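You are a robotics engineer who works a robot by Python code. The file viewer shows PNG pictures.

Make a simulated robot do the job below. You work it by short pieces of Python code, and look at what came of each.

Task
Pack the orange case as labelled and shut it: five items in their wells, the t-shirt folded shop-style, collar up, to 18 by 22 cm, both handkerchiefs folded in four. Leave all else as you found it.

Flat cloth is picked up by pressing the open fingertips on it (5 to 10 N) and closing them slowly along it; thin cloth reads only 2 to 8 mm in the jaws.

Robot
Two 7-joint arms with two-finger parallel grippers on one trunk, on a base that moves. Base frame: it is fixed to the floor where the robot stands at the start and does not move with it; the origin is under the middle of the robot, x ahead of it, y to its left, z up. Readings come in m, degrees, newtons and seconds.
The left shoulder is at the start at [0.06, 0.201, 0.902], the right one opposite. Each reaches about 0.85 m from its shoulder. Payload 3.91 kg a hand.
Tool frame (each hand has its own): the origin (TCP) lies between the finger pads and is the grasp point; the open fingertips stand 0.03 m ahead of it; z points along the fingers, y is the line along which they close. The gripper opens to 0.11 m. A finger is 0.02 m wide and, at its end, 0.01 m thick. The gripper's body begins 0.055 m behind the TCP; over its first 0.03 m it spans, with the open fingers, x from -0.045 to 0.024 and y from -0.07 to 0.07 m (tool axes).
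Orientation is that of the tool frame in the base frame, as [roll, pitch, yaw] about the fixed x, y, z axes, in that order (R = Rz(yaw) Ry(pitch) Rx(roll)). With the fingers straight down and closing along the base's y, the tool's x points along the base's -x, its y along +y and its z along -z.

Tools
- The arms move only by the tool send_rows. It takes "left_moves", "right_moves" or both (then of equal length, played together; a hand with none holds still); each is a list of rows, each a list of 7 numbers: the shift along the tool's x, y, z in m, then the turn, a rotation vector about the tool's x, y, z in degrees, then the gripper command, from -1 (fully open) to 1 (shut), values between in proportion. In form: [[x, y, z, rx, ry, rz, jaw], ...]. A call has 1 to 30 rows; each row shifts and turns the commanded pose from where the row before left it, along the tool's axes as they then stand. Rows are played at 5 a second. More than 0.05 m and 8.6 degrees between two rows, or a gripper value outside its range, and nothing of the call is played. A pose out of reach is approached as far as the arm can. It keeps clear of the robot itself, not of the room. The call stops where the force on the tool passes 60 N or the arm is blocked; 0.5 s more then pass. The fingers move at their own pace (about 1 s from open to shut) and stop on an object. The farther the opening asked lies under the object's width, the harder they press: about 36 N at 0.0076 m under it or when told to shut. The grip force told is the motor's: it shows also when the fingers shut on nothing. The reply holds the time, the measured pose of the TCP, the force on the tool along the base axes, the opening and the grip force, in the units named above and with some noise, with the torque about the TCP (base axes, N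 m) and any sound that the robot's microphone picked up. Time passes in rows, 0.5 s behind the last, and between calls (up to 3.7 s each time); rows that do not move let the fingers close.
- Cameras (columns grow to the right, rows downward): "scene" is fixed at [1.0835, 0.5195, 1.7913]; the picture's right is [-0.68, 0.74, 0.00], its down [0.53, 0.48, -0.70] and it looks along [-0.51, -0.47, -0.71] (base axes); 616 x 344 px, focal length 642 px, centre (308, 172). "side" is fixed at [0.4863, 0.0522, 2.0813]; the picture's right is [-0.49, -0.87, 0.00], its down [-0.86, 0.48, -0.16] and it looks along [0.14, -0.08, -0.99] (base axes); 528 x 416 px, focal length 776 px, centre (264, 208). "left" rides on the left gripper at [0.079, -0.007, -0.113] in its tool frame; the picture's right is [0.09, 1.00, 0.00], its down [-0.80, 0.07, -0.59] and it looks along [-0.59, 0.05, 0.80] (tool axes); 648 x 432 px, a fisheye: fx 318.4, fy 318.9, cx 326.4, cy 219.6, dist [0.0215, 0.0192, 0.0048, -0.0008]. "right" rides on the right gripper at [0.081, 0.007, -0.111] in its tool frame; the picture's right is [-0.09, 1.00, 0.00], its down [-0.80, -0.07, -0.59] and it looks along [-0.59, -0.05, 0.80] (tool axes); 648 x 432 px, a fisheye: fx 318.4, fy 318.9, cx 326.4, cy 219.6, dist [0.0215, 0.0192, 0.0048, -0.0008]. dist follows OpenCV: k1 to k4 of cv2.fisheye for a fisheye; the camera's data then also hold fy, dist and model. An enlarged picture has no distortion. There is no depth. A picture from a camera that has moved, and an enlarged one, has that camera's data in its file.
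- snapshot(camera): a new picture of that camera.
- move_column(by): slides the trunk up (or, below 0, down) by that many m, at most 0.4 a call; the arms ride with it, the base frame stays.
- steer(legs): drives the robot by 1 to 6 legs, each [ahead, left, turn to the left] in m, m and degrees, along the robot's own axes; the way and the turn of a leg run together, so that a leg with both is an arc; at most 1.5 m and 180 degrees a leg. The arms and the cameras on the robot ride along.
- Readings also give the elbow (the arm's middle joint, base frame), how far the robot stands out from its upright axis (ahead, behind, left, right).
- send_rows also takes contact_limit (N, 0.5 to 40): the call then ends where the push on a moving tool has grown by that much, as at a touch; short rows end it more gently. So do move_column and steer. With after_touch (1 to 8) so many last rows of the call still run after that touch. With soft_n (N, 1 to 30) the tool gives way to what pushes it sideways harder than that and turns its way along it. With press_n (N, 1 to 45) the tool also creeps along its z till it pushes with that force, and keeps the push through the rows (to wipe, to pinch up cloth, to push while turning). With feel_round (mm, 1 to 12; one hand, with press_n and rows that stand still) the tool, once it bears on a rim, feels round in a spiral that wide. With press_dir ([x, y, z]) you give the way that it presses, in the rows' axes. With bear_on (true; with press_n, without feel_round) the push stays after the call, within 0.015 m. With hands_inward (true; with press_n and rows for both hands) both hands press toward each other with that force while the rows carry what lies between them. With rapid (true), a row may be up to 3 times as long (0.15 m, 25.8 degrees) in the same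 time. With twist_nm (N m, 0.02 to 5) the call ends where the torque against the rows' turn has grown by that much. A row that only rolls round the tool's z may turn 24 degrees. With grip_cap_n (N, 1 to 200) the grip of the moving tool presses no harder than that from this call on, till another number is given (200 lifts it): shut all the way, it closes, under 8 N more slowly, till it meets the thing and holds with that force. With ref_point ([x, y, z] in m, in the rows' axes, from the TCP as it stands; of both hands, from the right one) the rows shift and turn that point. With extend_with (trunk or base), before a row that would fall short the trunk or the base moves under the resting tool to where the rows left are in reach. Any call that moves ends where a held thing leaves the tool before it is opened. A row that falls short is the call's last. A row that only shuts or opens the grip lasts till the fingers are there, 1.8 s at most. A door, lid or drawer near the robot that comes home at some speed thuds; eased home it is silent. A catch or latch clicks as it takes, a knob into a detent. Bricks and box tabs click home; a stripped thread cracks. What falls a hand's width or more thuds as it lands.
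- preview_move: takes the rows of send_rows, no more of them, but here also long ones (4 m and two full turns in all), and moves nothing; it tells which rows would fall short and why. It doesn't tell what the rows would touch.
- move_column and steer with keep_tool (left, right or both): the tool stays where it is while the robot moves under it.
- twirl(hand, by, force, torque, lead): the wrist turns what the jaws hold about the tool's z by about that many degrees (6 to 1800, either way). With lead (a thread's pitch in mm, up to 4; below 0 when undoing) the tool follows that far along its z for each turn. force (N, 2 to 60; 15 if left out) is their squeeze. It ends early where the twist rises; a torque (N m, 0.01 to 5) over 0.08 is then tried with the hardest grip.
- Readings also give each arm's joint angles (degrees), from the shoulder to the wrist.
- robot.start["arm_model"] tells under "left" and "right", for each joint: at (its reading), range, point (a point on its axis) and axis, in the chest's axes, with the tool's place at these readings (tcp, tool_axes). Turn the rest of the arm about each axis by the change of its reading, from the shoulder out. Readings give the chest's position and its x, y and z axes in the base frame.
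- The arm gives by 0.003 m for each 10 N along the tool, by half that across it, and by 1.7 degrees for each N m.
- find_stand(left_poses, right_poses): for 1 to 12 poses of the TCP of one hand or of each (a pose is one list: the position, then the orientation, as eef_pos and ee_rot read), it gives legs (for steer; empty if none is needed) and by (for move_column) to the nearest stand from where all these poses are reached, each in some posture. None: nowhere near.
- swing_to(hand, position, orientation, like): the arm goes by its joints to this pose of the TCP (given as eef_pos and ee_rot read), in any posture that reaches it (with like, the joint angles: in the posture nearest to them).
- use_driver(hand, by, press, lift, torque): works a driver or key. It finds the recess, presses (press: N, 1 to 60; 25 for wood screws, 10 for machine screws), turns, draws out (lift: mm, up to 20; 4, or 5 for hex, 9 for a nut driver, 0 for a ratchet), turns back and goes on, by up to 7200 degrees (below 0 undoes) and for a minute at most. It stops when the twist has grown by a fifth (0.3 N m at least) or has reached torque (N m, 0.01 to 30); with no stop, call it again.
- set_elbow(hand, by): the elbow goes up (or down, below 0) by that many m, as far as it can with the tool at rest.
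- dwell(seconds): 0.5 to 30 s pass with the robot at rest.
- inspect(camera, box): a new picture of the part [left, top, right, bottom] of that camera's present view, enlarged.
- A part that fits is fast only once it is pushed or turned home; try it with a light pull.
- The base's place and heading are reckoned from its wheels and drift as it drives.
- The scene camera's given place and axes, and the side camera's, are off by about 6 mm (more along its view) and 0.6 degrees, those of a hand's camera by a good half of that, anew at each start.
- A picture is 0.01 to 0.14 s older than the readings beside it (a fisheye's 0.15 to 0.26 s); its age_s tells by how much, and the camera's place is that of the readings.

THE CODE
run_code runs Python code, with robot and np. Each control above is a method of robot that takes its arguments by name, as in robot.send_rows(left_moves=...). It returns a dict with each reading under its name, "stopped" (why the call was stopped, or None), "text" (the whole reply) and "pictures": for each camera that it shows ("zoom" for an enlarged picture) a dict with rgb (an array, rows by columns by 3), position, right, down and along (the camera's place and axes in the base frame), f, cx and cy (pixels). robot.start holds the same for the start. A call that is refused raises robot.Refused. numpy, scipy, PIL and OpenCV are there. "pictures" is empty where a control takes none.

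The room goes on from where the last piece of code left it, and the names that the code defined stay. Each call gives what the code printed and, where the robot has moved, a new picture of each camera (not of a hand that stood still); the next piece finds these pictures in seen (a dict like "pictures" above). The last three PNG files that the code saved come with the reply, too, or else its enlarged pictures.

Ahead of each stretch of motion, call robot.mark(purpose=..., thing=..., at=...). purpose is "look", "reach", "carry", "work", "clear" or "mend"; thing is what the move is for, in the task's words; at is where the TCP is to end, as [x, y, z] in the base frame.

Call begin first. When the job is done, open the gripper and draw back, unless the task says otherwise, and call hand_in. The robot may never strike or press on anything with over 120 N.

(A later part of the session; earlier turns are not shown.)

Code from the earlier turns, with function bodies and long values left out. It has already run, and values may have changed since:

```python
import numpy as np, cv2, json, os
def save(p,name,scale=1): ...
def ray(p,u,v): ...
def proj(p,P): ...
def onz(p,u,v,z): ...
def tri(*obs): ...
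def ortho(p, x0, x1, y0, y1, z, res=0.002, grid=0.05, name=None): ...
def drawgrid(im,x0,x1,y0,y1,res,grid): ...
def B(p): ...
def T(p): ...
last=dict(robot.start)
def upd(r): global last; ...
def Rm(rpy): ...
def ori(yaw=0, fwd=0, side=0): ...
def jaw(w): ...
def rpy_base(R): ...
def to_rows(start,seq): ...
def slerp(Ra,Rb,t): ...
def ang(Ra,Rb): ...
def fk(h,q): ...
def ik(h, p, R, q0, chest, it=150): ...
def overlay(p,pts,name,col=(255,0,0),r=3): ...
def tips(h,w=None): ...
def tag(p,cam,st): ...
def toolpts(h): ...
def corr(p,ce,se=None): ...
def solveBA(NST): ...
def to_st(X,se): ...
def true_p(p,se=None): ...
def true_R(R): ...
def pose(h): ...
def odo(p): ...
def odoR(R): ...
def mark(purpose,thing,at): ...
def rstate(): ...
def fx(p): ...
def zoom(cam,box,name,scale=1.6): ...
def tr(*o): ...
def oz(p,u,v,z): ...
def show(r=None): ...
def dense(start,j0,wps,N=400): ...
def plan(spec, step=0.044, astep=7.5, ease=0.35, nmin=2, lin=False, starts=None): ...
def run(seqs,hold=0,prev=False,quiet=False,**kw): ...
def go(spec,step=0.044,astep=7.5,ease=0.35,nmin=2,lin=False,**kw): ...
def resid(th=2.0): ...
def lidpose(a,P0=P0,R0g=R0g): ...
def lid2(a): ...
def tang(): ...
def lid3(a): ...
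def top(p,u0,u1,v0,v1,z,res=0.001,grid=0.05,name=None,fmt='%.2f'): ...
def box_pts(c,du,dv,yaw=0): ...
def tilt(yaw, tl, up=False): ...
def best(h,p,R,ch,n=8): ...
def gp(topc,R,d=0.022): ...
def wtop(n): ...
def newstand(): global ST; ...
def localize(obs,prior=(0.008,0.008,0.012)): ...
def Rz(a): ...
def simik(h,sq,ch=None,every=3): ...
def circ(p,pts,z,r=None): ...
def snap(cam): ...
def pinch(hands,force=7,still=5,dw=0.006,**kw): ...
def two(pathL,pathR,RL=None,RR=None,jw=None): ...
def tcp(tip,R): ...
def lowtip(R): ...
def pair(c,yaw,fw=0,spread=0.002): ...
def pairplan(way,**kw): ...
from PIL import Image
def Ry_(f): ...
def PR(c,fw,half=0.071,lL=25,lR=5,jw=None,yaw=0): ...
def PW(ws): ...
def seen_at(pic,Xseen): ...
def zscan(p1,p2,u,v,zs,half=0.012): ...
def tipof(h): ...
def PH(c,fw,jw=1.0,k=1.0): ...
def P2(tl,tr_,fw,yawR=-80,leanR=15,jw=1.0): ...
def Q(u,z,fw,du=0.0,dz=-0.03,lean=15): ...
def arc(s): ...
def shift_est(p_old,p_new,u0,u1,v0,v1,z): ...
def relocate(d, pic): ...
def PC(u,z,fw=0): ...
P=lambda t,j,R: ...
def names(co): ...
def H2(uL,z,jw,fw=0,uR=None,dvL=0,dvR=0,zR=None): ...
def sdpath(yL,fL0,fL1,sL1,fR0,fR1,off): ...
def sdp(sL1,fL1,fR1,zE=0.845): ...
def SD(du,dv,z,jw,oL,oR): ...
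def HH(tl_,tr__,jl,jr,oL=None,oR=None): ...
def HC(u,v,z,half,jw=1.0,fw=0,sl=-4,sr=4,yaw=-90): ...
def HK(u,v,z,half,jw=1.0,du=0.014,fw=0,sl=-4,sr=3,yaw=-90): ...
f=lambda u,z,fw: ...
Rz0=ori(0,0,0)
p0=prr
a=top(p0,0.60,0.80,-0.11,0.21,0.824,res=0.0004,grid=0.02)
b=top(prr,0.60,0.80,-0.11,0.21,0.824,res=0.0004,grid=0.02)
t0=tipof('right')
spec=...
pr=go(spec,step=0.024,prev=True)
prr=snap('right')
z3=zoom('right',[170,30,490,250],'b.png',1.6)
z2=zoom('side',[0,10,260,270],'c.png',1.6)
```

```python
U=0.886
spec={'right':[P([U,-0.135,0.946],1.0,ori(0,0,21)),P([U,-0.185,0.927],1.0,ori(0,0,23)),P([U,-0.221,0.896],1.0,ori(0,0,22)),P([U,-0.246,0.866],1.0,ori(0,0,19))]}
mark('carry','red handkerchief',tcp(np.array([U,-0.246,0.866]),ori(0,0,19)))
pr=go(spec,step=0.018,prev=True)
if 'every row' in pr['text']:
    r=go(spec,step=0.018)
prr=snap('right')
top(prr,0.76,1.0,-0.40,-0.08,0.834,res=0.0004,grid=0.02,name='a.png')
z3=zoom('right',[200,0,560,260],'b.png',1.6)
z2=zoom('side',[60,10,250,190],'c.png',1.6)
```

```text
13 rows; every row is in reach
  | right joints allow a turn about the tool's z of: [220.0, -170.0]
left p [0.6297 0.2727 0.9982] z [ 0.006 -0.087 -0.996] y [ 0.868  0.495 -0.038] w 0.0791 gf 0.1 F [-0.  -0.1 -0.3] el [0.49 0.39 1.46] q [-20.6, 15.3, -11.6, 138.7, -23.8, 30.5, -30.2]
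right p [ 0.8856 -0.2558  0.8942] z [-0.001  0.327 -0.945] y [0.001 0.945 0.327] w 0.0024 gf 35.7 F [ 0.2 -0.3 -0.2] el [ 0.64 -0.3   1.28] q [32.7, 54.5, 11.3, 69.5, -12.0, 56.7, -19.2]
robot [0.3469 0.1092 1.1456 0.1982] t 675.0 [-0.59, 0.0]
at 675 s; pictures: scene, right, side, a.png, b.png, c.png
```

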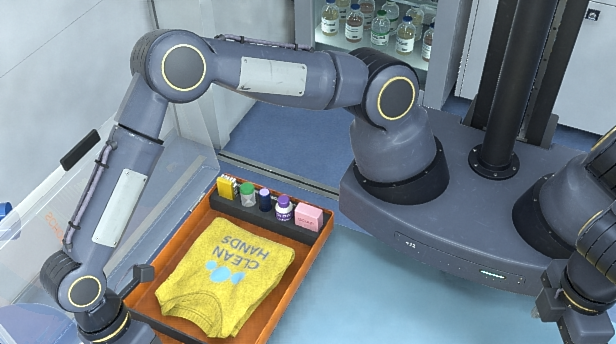

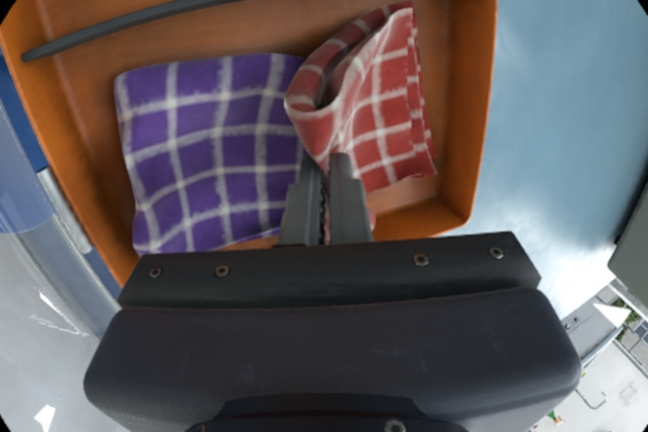

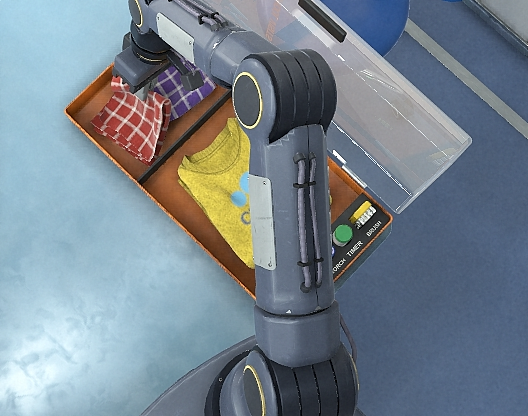

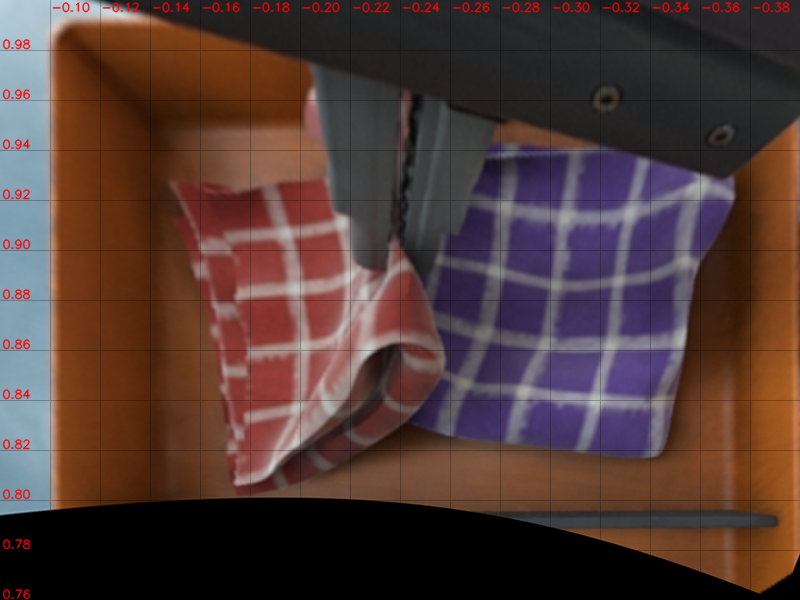

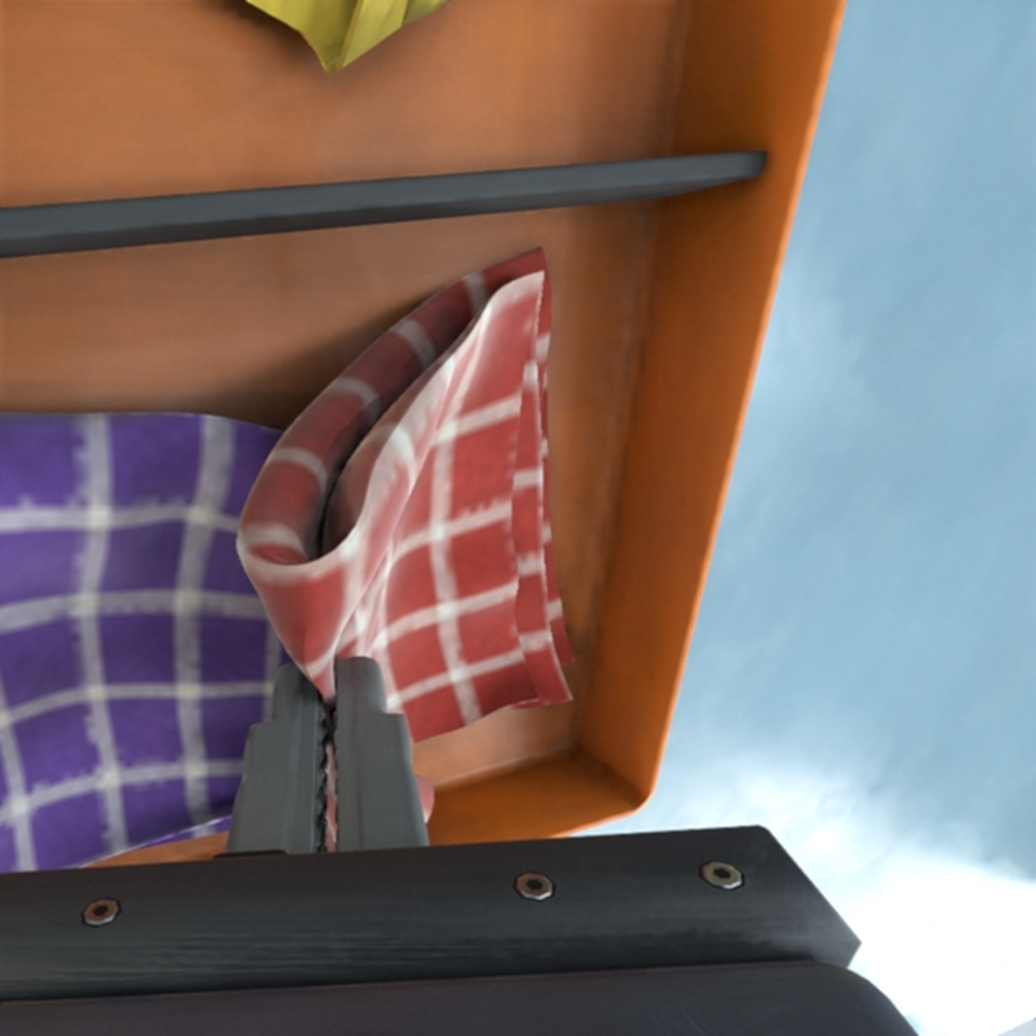

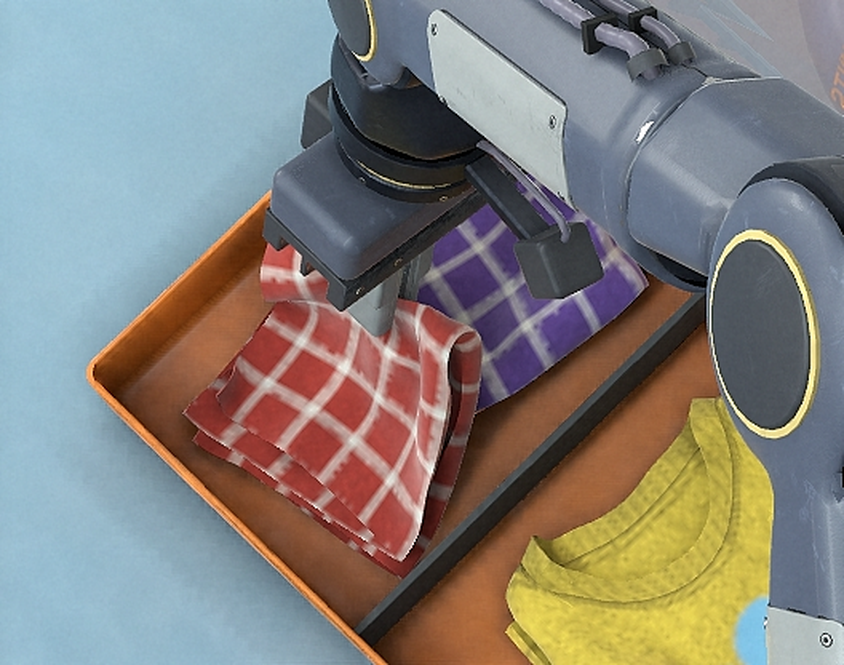

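```python
Re=ori(0,0,24)
te=np.array([0.884,-0.257,0.851])
mark('carry','red handkerchief',tcp(te,Re))
r=go({'right':[P(te,1.0,Re)]},step=0.012,quiet=True)
mark('clear','red handkerchief',tcp(np.array([0.875,-0.27,0.94]),ori(0,0,8)))
w=jaw(0.022)
seq=[P(te,w,Re)]*3+[P(te+[0,-0.006,0.008],w,Re),P(te+[0,-0.014,0.02],w,ori(0,0,22)),P(te+[0,-0.02,0.036],w,ori(0,0,18)),P(te+[-0.003,-0.02,0.06],w,ori(0,0,13)),P(te+[-0.007,-0.015,0.08],w,ori(0,0,9)),P(te+[-0.009,-0.013,0.089],w,ori(0,0,8))]
r=run({'right':seq})
prr=snap('right')
top(prr,0.76,1.0,-0.40,-0.08,0.836,res=0.0004,grid=0.02,name='a.png')
z3=zoom('right',[200,0,560,260],'b.png',1.6)
z2=zoom('side',[60,10,250,190],'c.png',1.6)
```

```text
| right joints allow a turn about the tool's z of: [230.0, -180.0]
left p [0.6296 0.2728 0.9982] z [ 0.004 -0.088 -0.996] y [ 0.869  0.493 -0.04 ] w 0.0791 gf 0.0 F [-0.1  0.1  0. ] el [0.49 0.39 1.46] q [-20.6, 15.4, -11.6, 138.7, -23.8, 30.6, -30.2]
right p [ 0.875  -0.2747  0.9698] z [-0.003  0.141 -0.99 ] y [0.003 0.99  0.141] w 0.0217 gf 0.0 F [ 0.3  0.3 -0.2] el [ 0.61 -0.27  1.34] q [25.9, 43.0, 6.2, 75.4, -18.1, 58.6, -12.2]
robot [0.3469 0.1093 1.1456 0.1911] t 678.3 [-0.59, 0.0]
at 678 s; pictures: scene, right, side, a.png, b.png, c.png
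```

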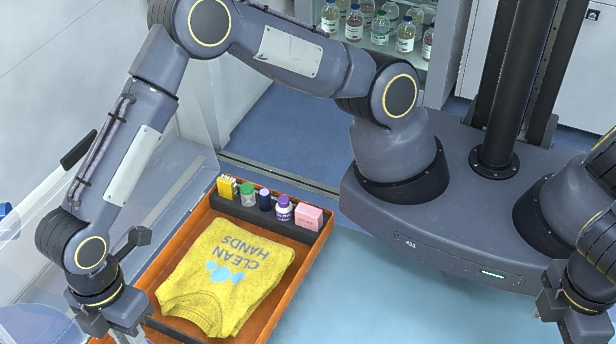

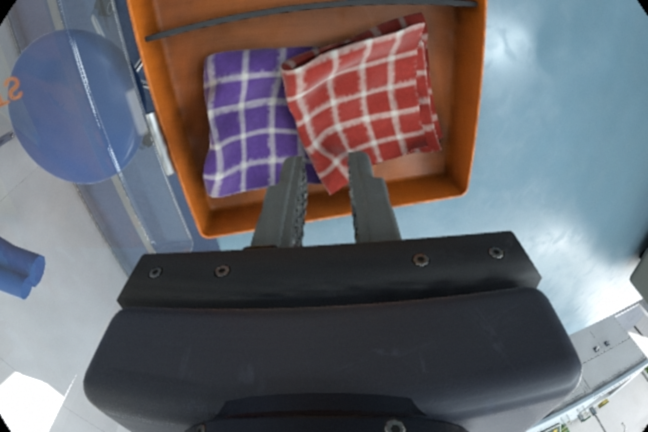

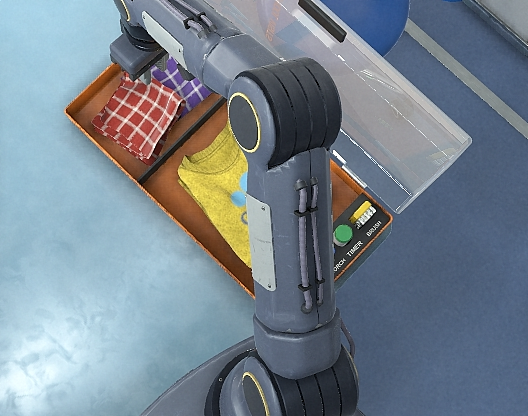

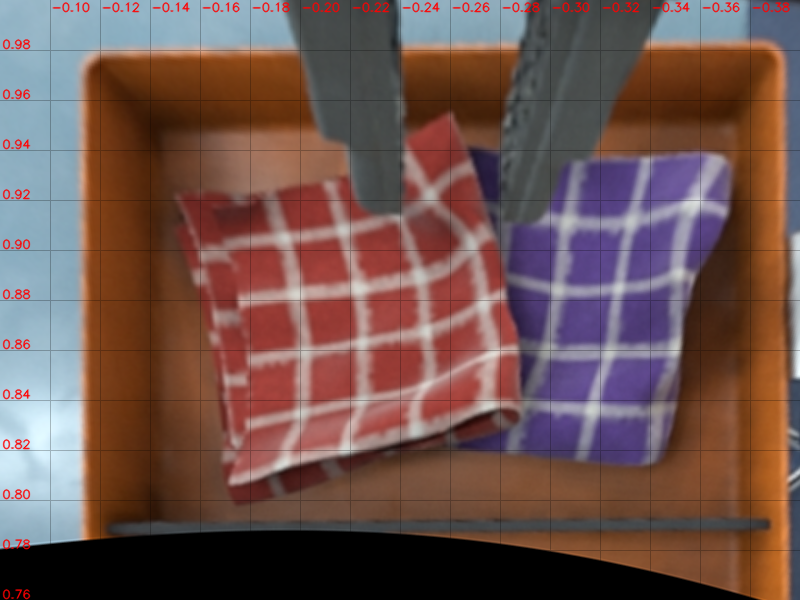

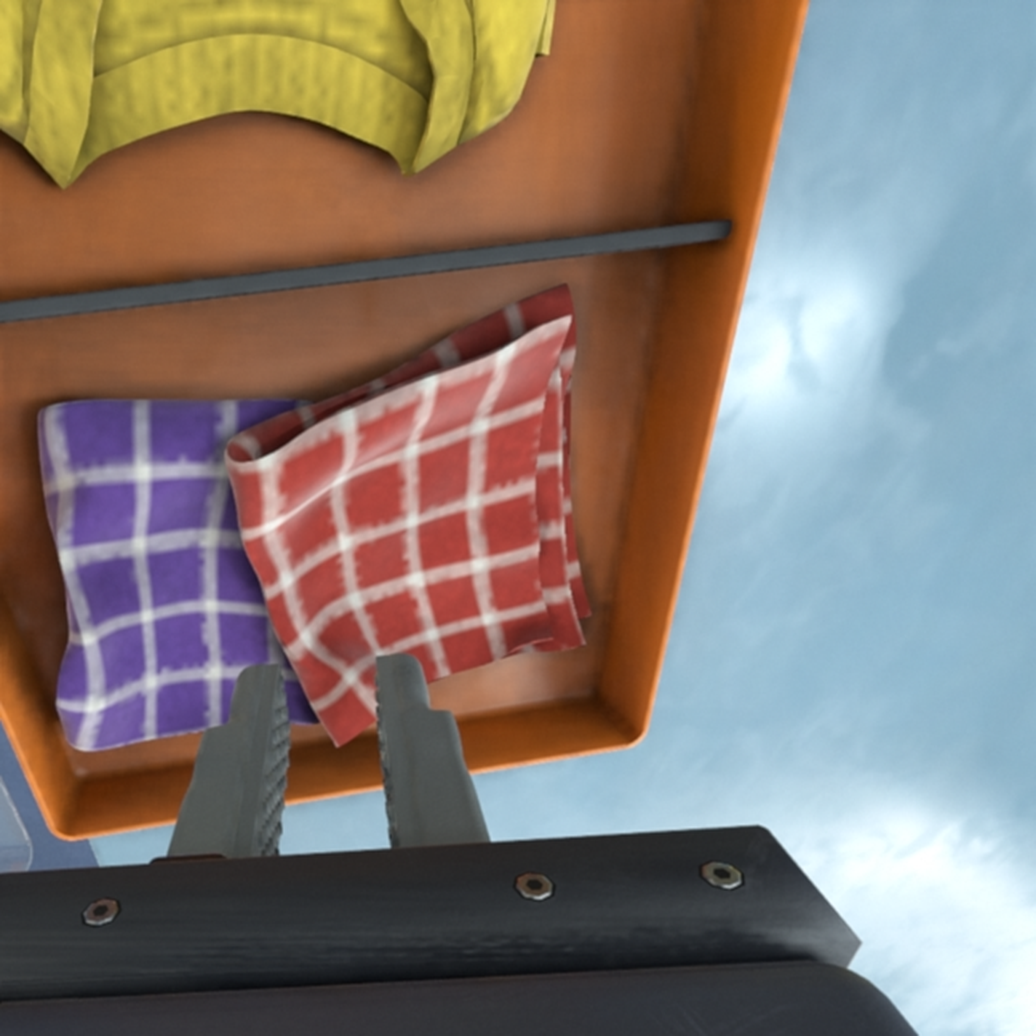

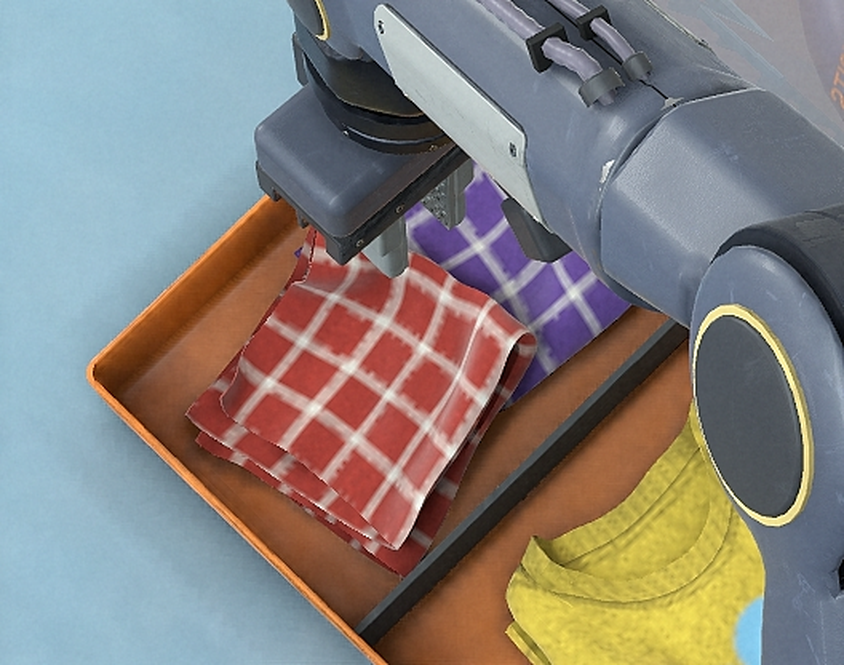

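```python
print('near fold corner top',tr((z3,240,470),(z2,521,333)))
print('near-left top',tr((z3,572,316),(z2,399,549)))
print('near-left bottom',tr((z3,568,285),(z2,402,577)))
print('far-left 2nd',tr((z3,583,644),(z2,185,413)))
print('cross a',tr((z3,412,520),(z2,353,351)))
print('cross b',tr((z3,358,603),(z2,332,303)),tr((z3,358,603),(z2,345,300)))
print('cross c',tr((z3,283,582),(z2,398,300)))
z5=zoom('side',[105,55,195,145],'b.png',1.8)
for uu,vv in ((0.83,-0.2),(0.85,-0.25),(0.85,-0.275),(0.89,-0.22),(0.88,-0.26),(0.91,-0.2),(0.87,-0.32)):
    print(uu,vv,zscan(z3,z5,uu,vv,np.arange(0.826,0.88,0.001),half=0.014))
```

```text
near fold corner top (array([ 0.8383, -0.2837,  0.8483]), [0.6, 0.6])
near-left top (array([ 0.807 , -0.1765,  0.8494]), [0.6, 0.6])
near-left bottom (array([ 0.8004, -0.1702,  0.8318]), [1.9, 1.9])
far-left 2nd (array([ 0.9205, -0.154 ,  0.8429]), [1.0, 1.0])
cross a (array([ 0.8704, -0.2264,  0.8579]), [12.6, 12.6])
cross b (array([ 0.9183, -0.2398,  0.7924]), [9.7, 9.7]) (array([ 0.9097, -0.2428,  0.8117]), [8.4, 8.4])
cross c (array([ 0.9169, -0.2699,  0.743 ]), [6.5, 6.5])
0.83 -0.2 (np.float64(0.872), np.float64(0.33))
0.85 -0.25 (np.float64(0.84), np.float64(0.63))
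0.85 -0.275 (np.float64(0.854), np.float64(0.7))
0.89 -0.22 (np.float64(0.83), np.float64(0.92))
0.88 -0.26 (np.float64(0.834), np.float64(0.95))
0.91 -0.2 (np.float64(0.83), np.float64(0.86))
0.87 -0.32 (np.float64(0.85), np.float64(0.09))
at 678 s; pictures: b.png
```

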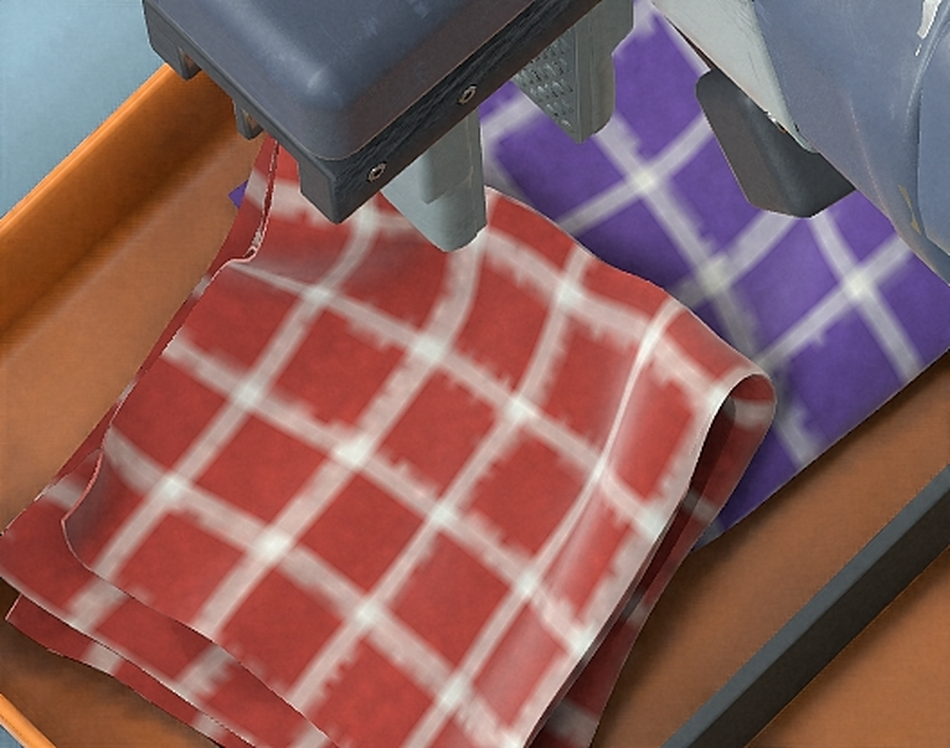

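```python
for a,b in (((355,682),(365,215)),((307,640),(470,240)),((283,582),(566,297)),((358,603),(428,349)),((418,580),(352,455)),((430,636),(246,397)),((385,665),(320,292)),((240,462),(735,385))):
    print(a,b,tr((z3,*a),(z5,*b)))
z6=zoom('right',[290,130,380,210],'a.png',1.4)
```

```text
(355, 682) (365, 215) (array([ 0.9105, -0.2533,  0.8641]), [0.6, 0.6])
(307, 640) (470, 240) (array([ 0.9008, -0.2675,  0.8402]), [1.3, 1.3])
(283, 582) (566, 297) (array([ 0.8819, -0.2739,  0.8275]), [0.5, 0.5])
(358, 603) (428, 349) (array([ 0.8916, -0.246 ,  0.8352]), [0.4, 0.4])
(418, 580) (352, 455) (array([ 0.8881, -0.2205,  0.8296]), [0.1, 0.1])
(430, 636) (246, 397) (array([ 0.9135, -0.2147,  0.8264]), [0.3, 0.3])
(385, 665) (320, 292) (array([ 0.912 , -0.2384,  0.8482]), [1.5, 1.5])
(240, 462) (735, 385) (array([ 0.8371, -0.2825,  0.8466]), [1.7, 1.7])
at 678 s; pictures: a.png
```

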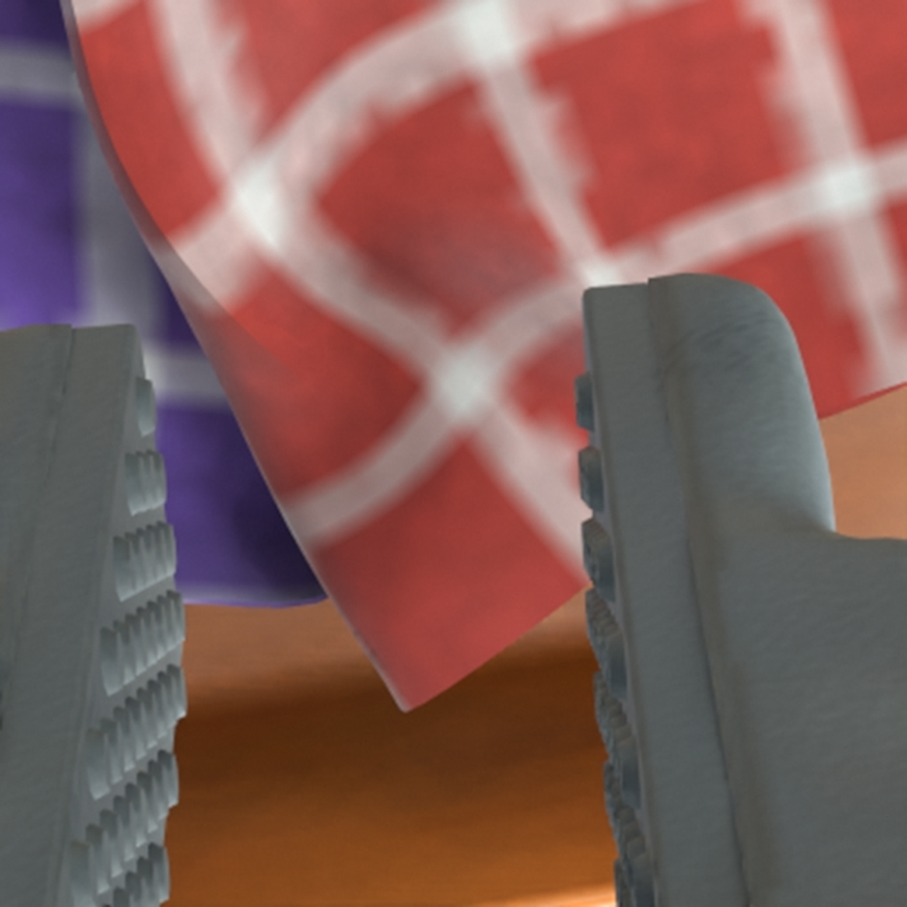

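```python
Rp=ori(0,0,4)
jw=jaw(0.004)
tE=np.array([0.921,-0.268,0.840])
mark('work','red handkerchief',tcp(tE,Rp))
t0=tipof('right')
spec={'right':[P([0.878,-0.252,0.905],jw,Rp),P([0.886,-0.246,0.874],jw,Rp),P([0.908,-0.259,0.860],jw,Rp),P(tE,jw,Rp)]}
pr=go(spec,step=0.016,prev=True)
if 'every row' in pr['text']:
    r=go(spec,step=0.016)
prr=snap('right')
z3=zoom('right',[200,0,560,260],'b.png',1.6)
z5=zoom('side',[95,35,205,145],'c.png',1.6)
```

```text
10 rows; every row is in reach
  | right joints allow a turn about the tool's z of: [210.0, -180.0]
left p [0.6297 0.2728 0.9982] z [ 0.004 -0.088 -0.996] y [ 0.868  0.495 -0.04 ] w 0.0791 gf 0.1 F [-0.1  0.1  0. ] el [0.49 0.39 1.46] q [-20.6, 15.3, -11.6, 138.7, -23.8, 30.5, -30.2]
right p [ 0.9218 -0.2699  0.8694] z [ 0.004  0.066 -0.998] y [0.    0.998 0.066] w 0.0038 gf 0.1 F [-0.   0.3 -0.1] el [ 0.67 -0.26  1.27] q [23.2, 59.6, 2.6, 63.6, -21.9, 52.4, -9.0]
robot [0.3472 0.1093 1.1456 0.1982] t 681.1 [-0.59, 0.0]
at 681 s; pictures: scene, right, side, b.png, c.png
```

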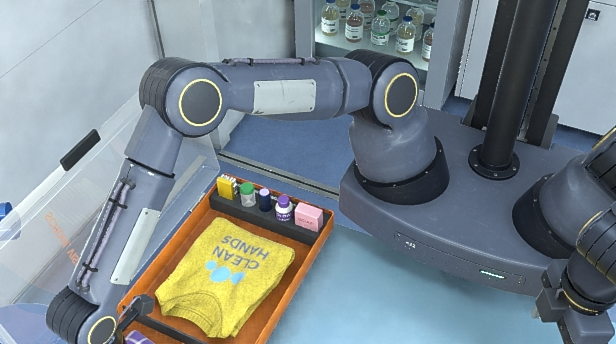

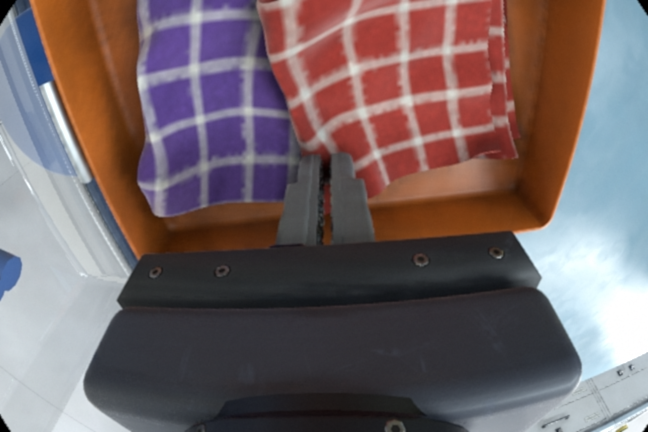

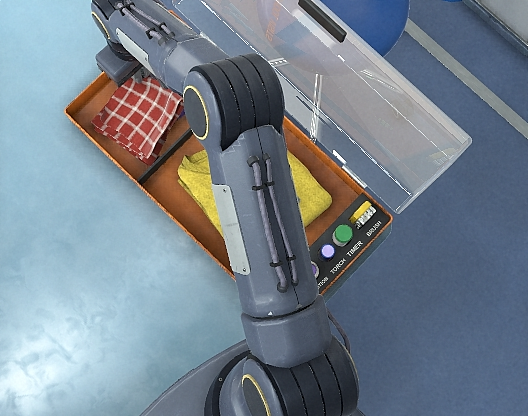

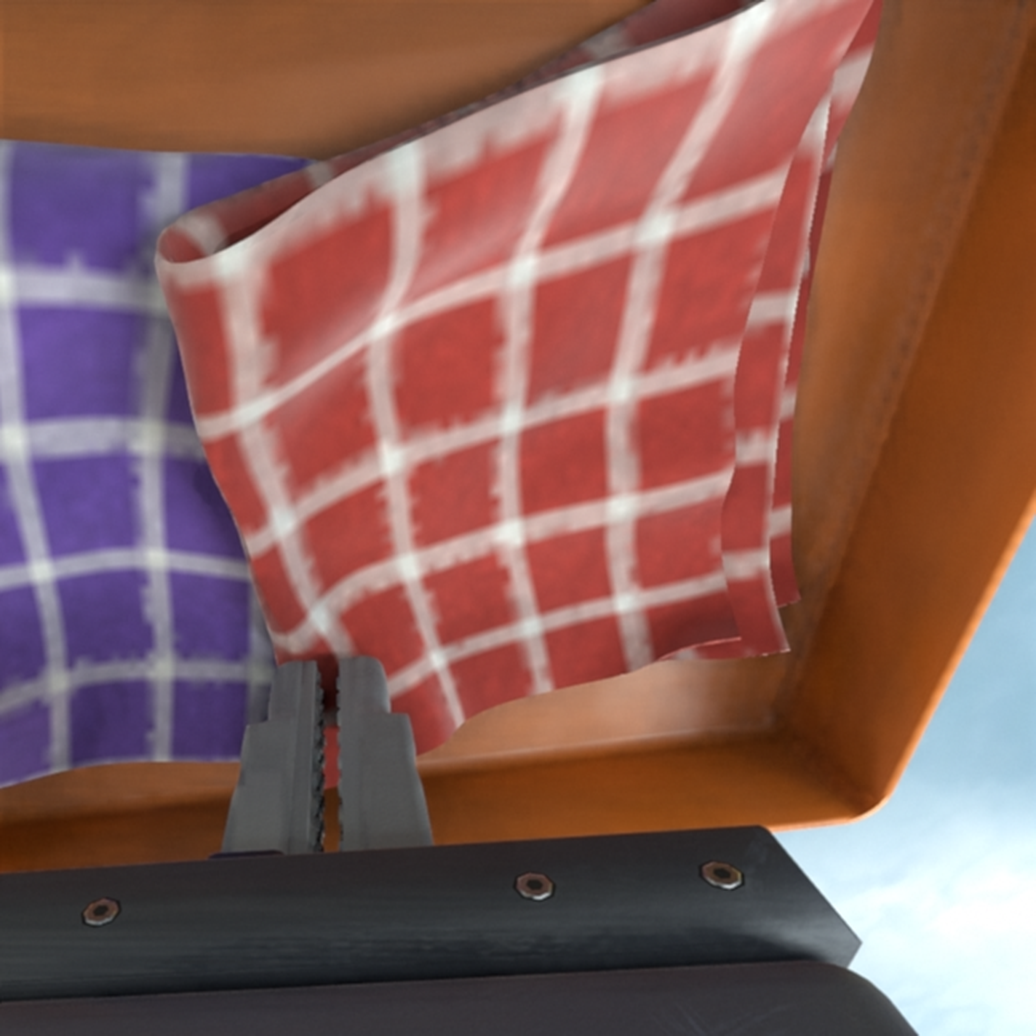

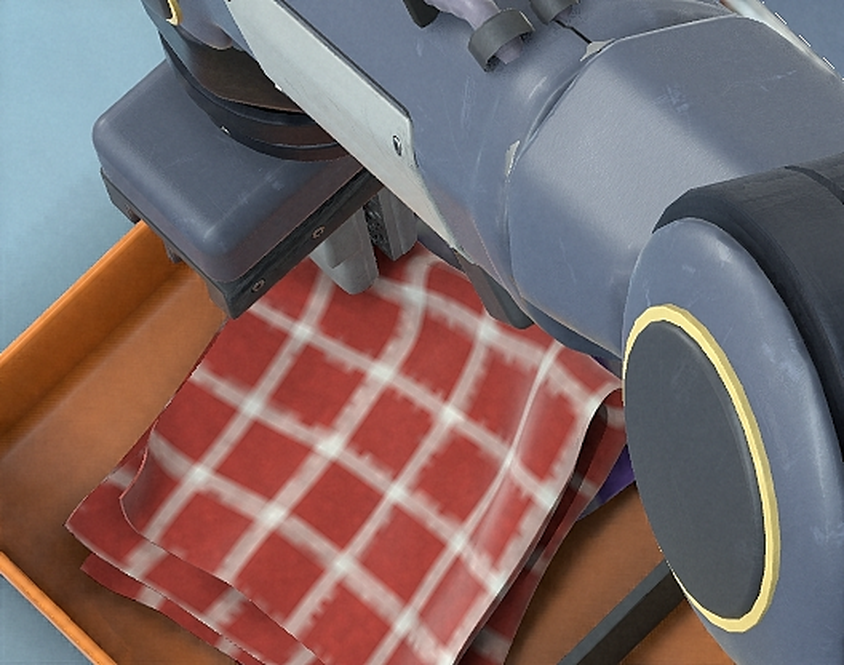

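```python
mark('work','red handkerchief',tcp(tE+[0,0,-0.006],Rp))
rows=[[0,0,0.002,0,0,0,jw]]*2+[[0,0,0,0,0,0,jw]]*9
r=robot.send_rows(right_moves=rows,press_n=3); upd(r); print(tipof('right'),T(last['right_wrist_force']),r['stopped'])
t0=tipof('right')
tU=np.array([0.85,-0.20,1.03])
mark('clear','red handkerchief',tcp(tU,ori(20,0,8)))
spec={'right':[P(t0+[0,0,0.04],jw,Rp),P([0.895,-0.245,0.95],jaw(0.04),ori(6,0,5)),P(tU,jaw(0.10),ori(20,0,8))]}
pr=go(spec,step=0.035,prev=True)
if 'every row' in pr['text']:
    r=go(spec,step=0.035)
prr=snap('right')
z3=zoom('right',[170,60,430,250],'b.png',1.6)
z5=zoom('side',[60,10,250,190],'c.png',1.6)
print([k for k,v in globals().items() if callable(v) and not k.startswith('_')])
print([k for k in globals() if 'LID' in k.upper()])
```

```text
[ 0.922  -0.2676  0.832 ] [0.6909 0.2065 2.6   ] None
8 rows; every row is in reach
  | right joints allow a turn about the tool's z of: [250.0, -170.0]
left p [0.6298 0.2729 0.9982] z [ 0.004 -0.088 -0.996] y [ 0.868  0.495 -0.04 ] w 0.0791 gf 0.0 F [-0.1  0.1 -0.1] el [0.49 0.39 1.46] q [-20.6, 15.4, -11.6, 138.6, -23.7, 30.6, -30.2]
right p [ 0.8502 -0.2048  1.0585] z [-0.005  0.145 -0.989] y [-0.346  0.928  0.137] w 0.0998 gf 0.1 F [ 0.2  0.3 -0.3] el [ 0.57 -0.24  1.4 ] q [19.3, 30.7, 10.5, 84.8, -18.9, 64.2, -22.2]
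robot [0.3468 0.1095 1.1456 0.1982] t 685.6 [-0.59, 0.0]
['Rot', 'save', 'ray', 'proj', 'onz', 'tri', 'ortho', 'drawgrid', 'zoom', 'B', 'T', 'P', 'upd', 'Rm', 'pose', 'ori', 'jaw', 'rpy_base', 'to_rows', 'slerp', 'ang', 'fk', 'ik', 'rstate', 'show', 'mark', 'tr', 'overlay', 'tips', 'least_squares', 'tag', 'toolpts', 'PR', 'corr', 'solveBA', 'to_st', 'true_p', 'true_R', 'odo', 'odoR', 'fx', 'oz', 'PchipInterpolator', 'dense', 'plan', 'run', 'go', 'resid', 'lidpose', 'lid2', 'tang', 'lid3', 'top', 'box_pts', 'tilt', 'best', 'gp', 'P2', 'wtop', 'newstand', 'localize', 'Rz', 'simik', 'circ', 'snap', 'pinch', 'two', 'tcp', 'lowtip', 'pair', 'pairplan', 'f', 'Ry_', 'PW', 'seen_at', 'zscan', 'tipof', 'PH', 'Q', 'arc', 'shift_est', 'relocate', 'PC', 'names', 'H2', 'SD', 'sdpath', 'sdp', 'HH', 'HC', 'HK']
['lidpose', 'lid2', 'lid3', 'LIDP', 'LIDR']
at 686 s; pictures: scene, right, side, b.png, c.png
```

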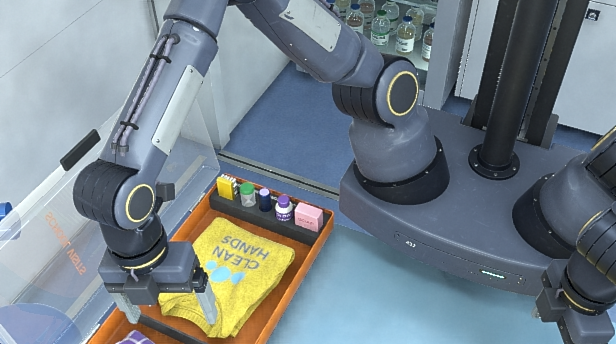

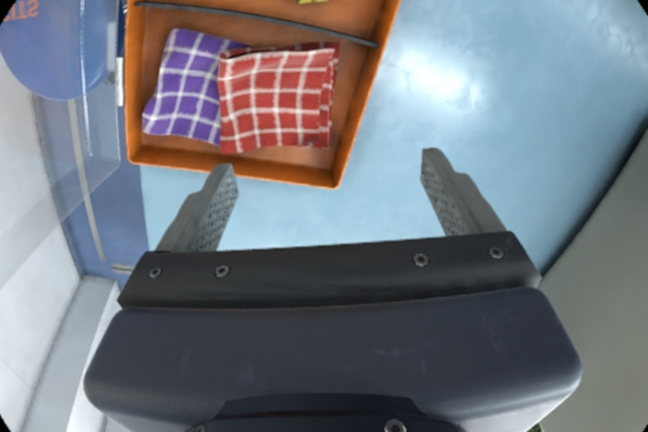

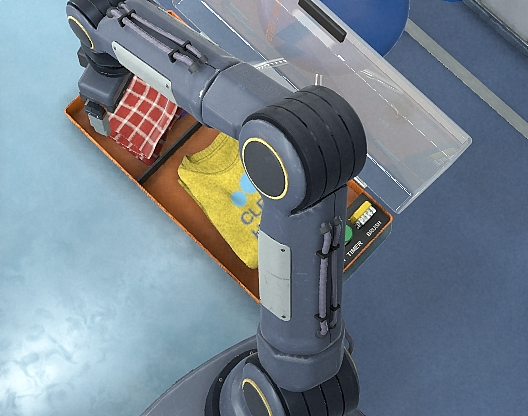

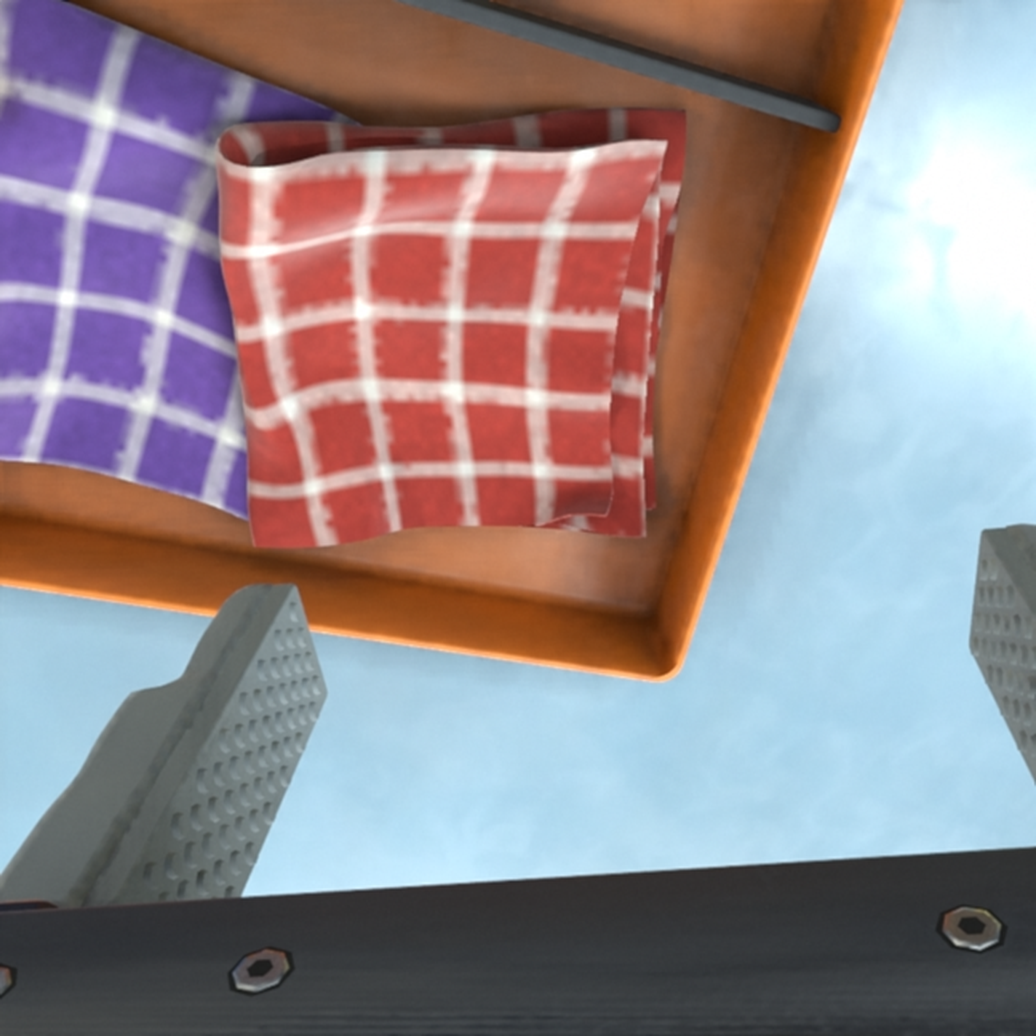

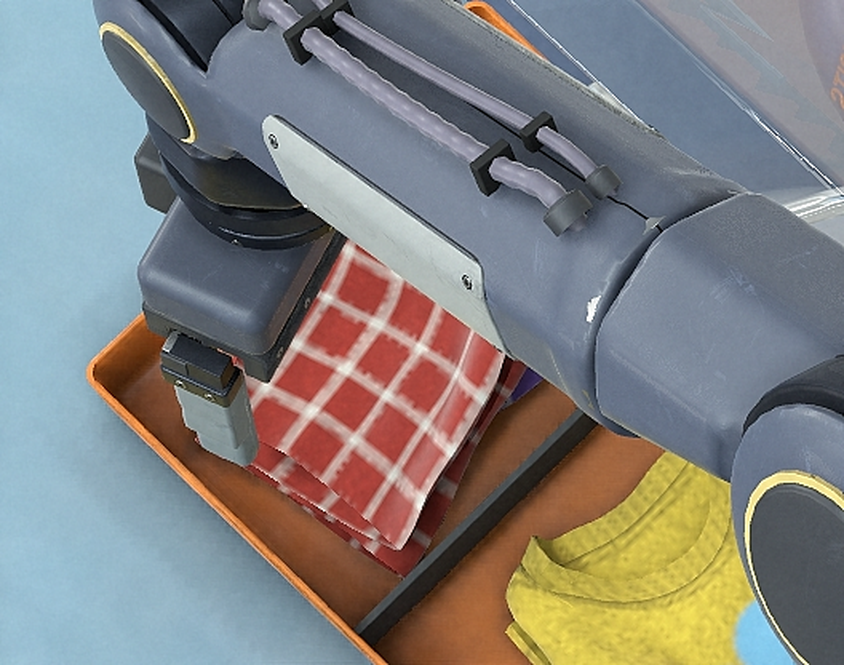

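```python
pA=snap('right')
hA=zoom('right',[85,40,165,120],'a.png',1.3)
hS=zoom('side',[180,0,480,230],'b.png',1.8)
hC=zoom('scene',[0,50,240,344],'c.png',1.6)
```

```text
at 686 s; pictures: a.png, b.png, c.png
```

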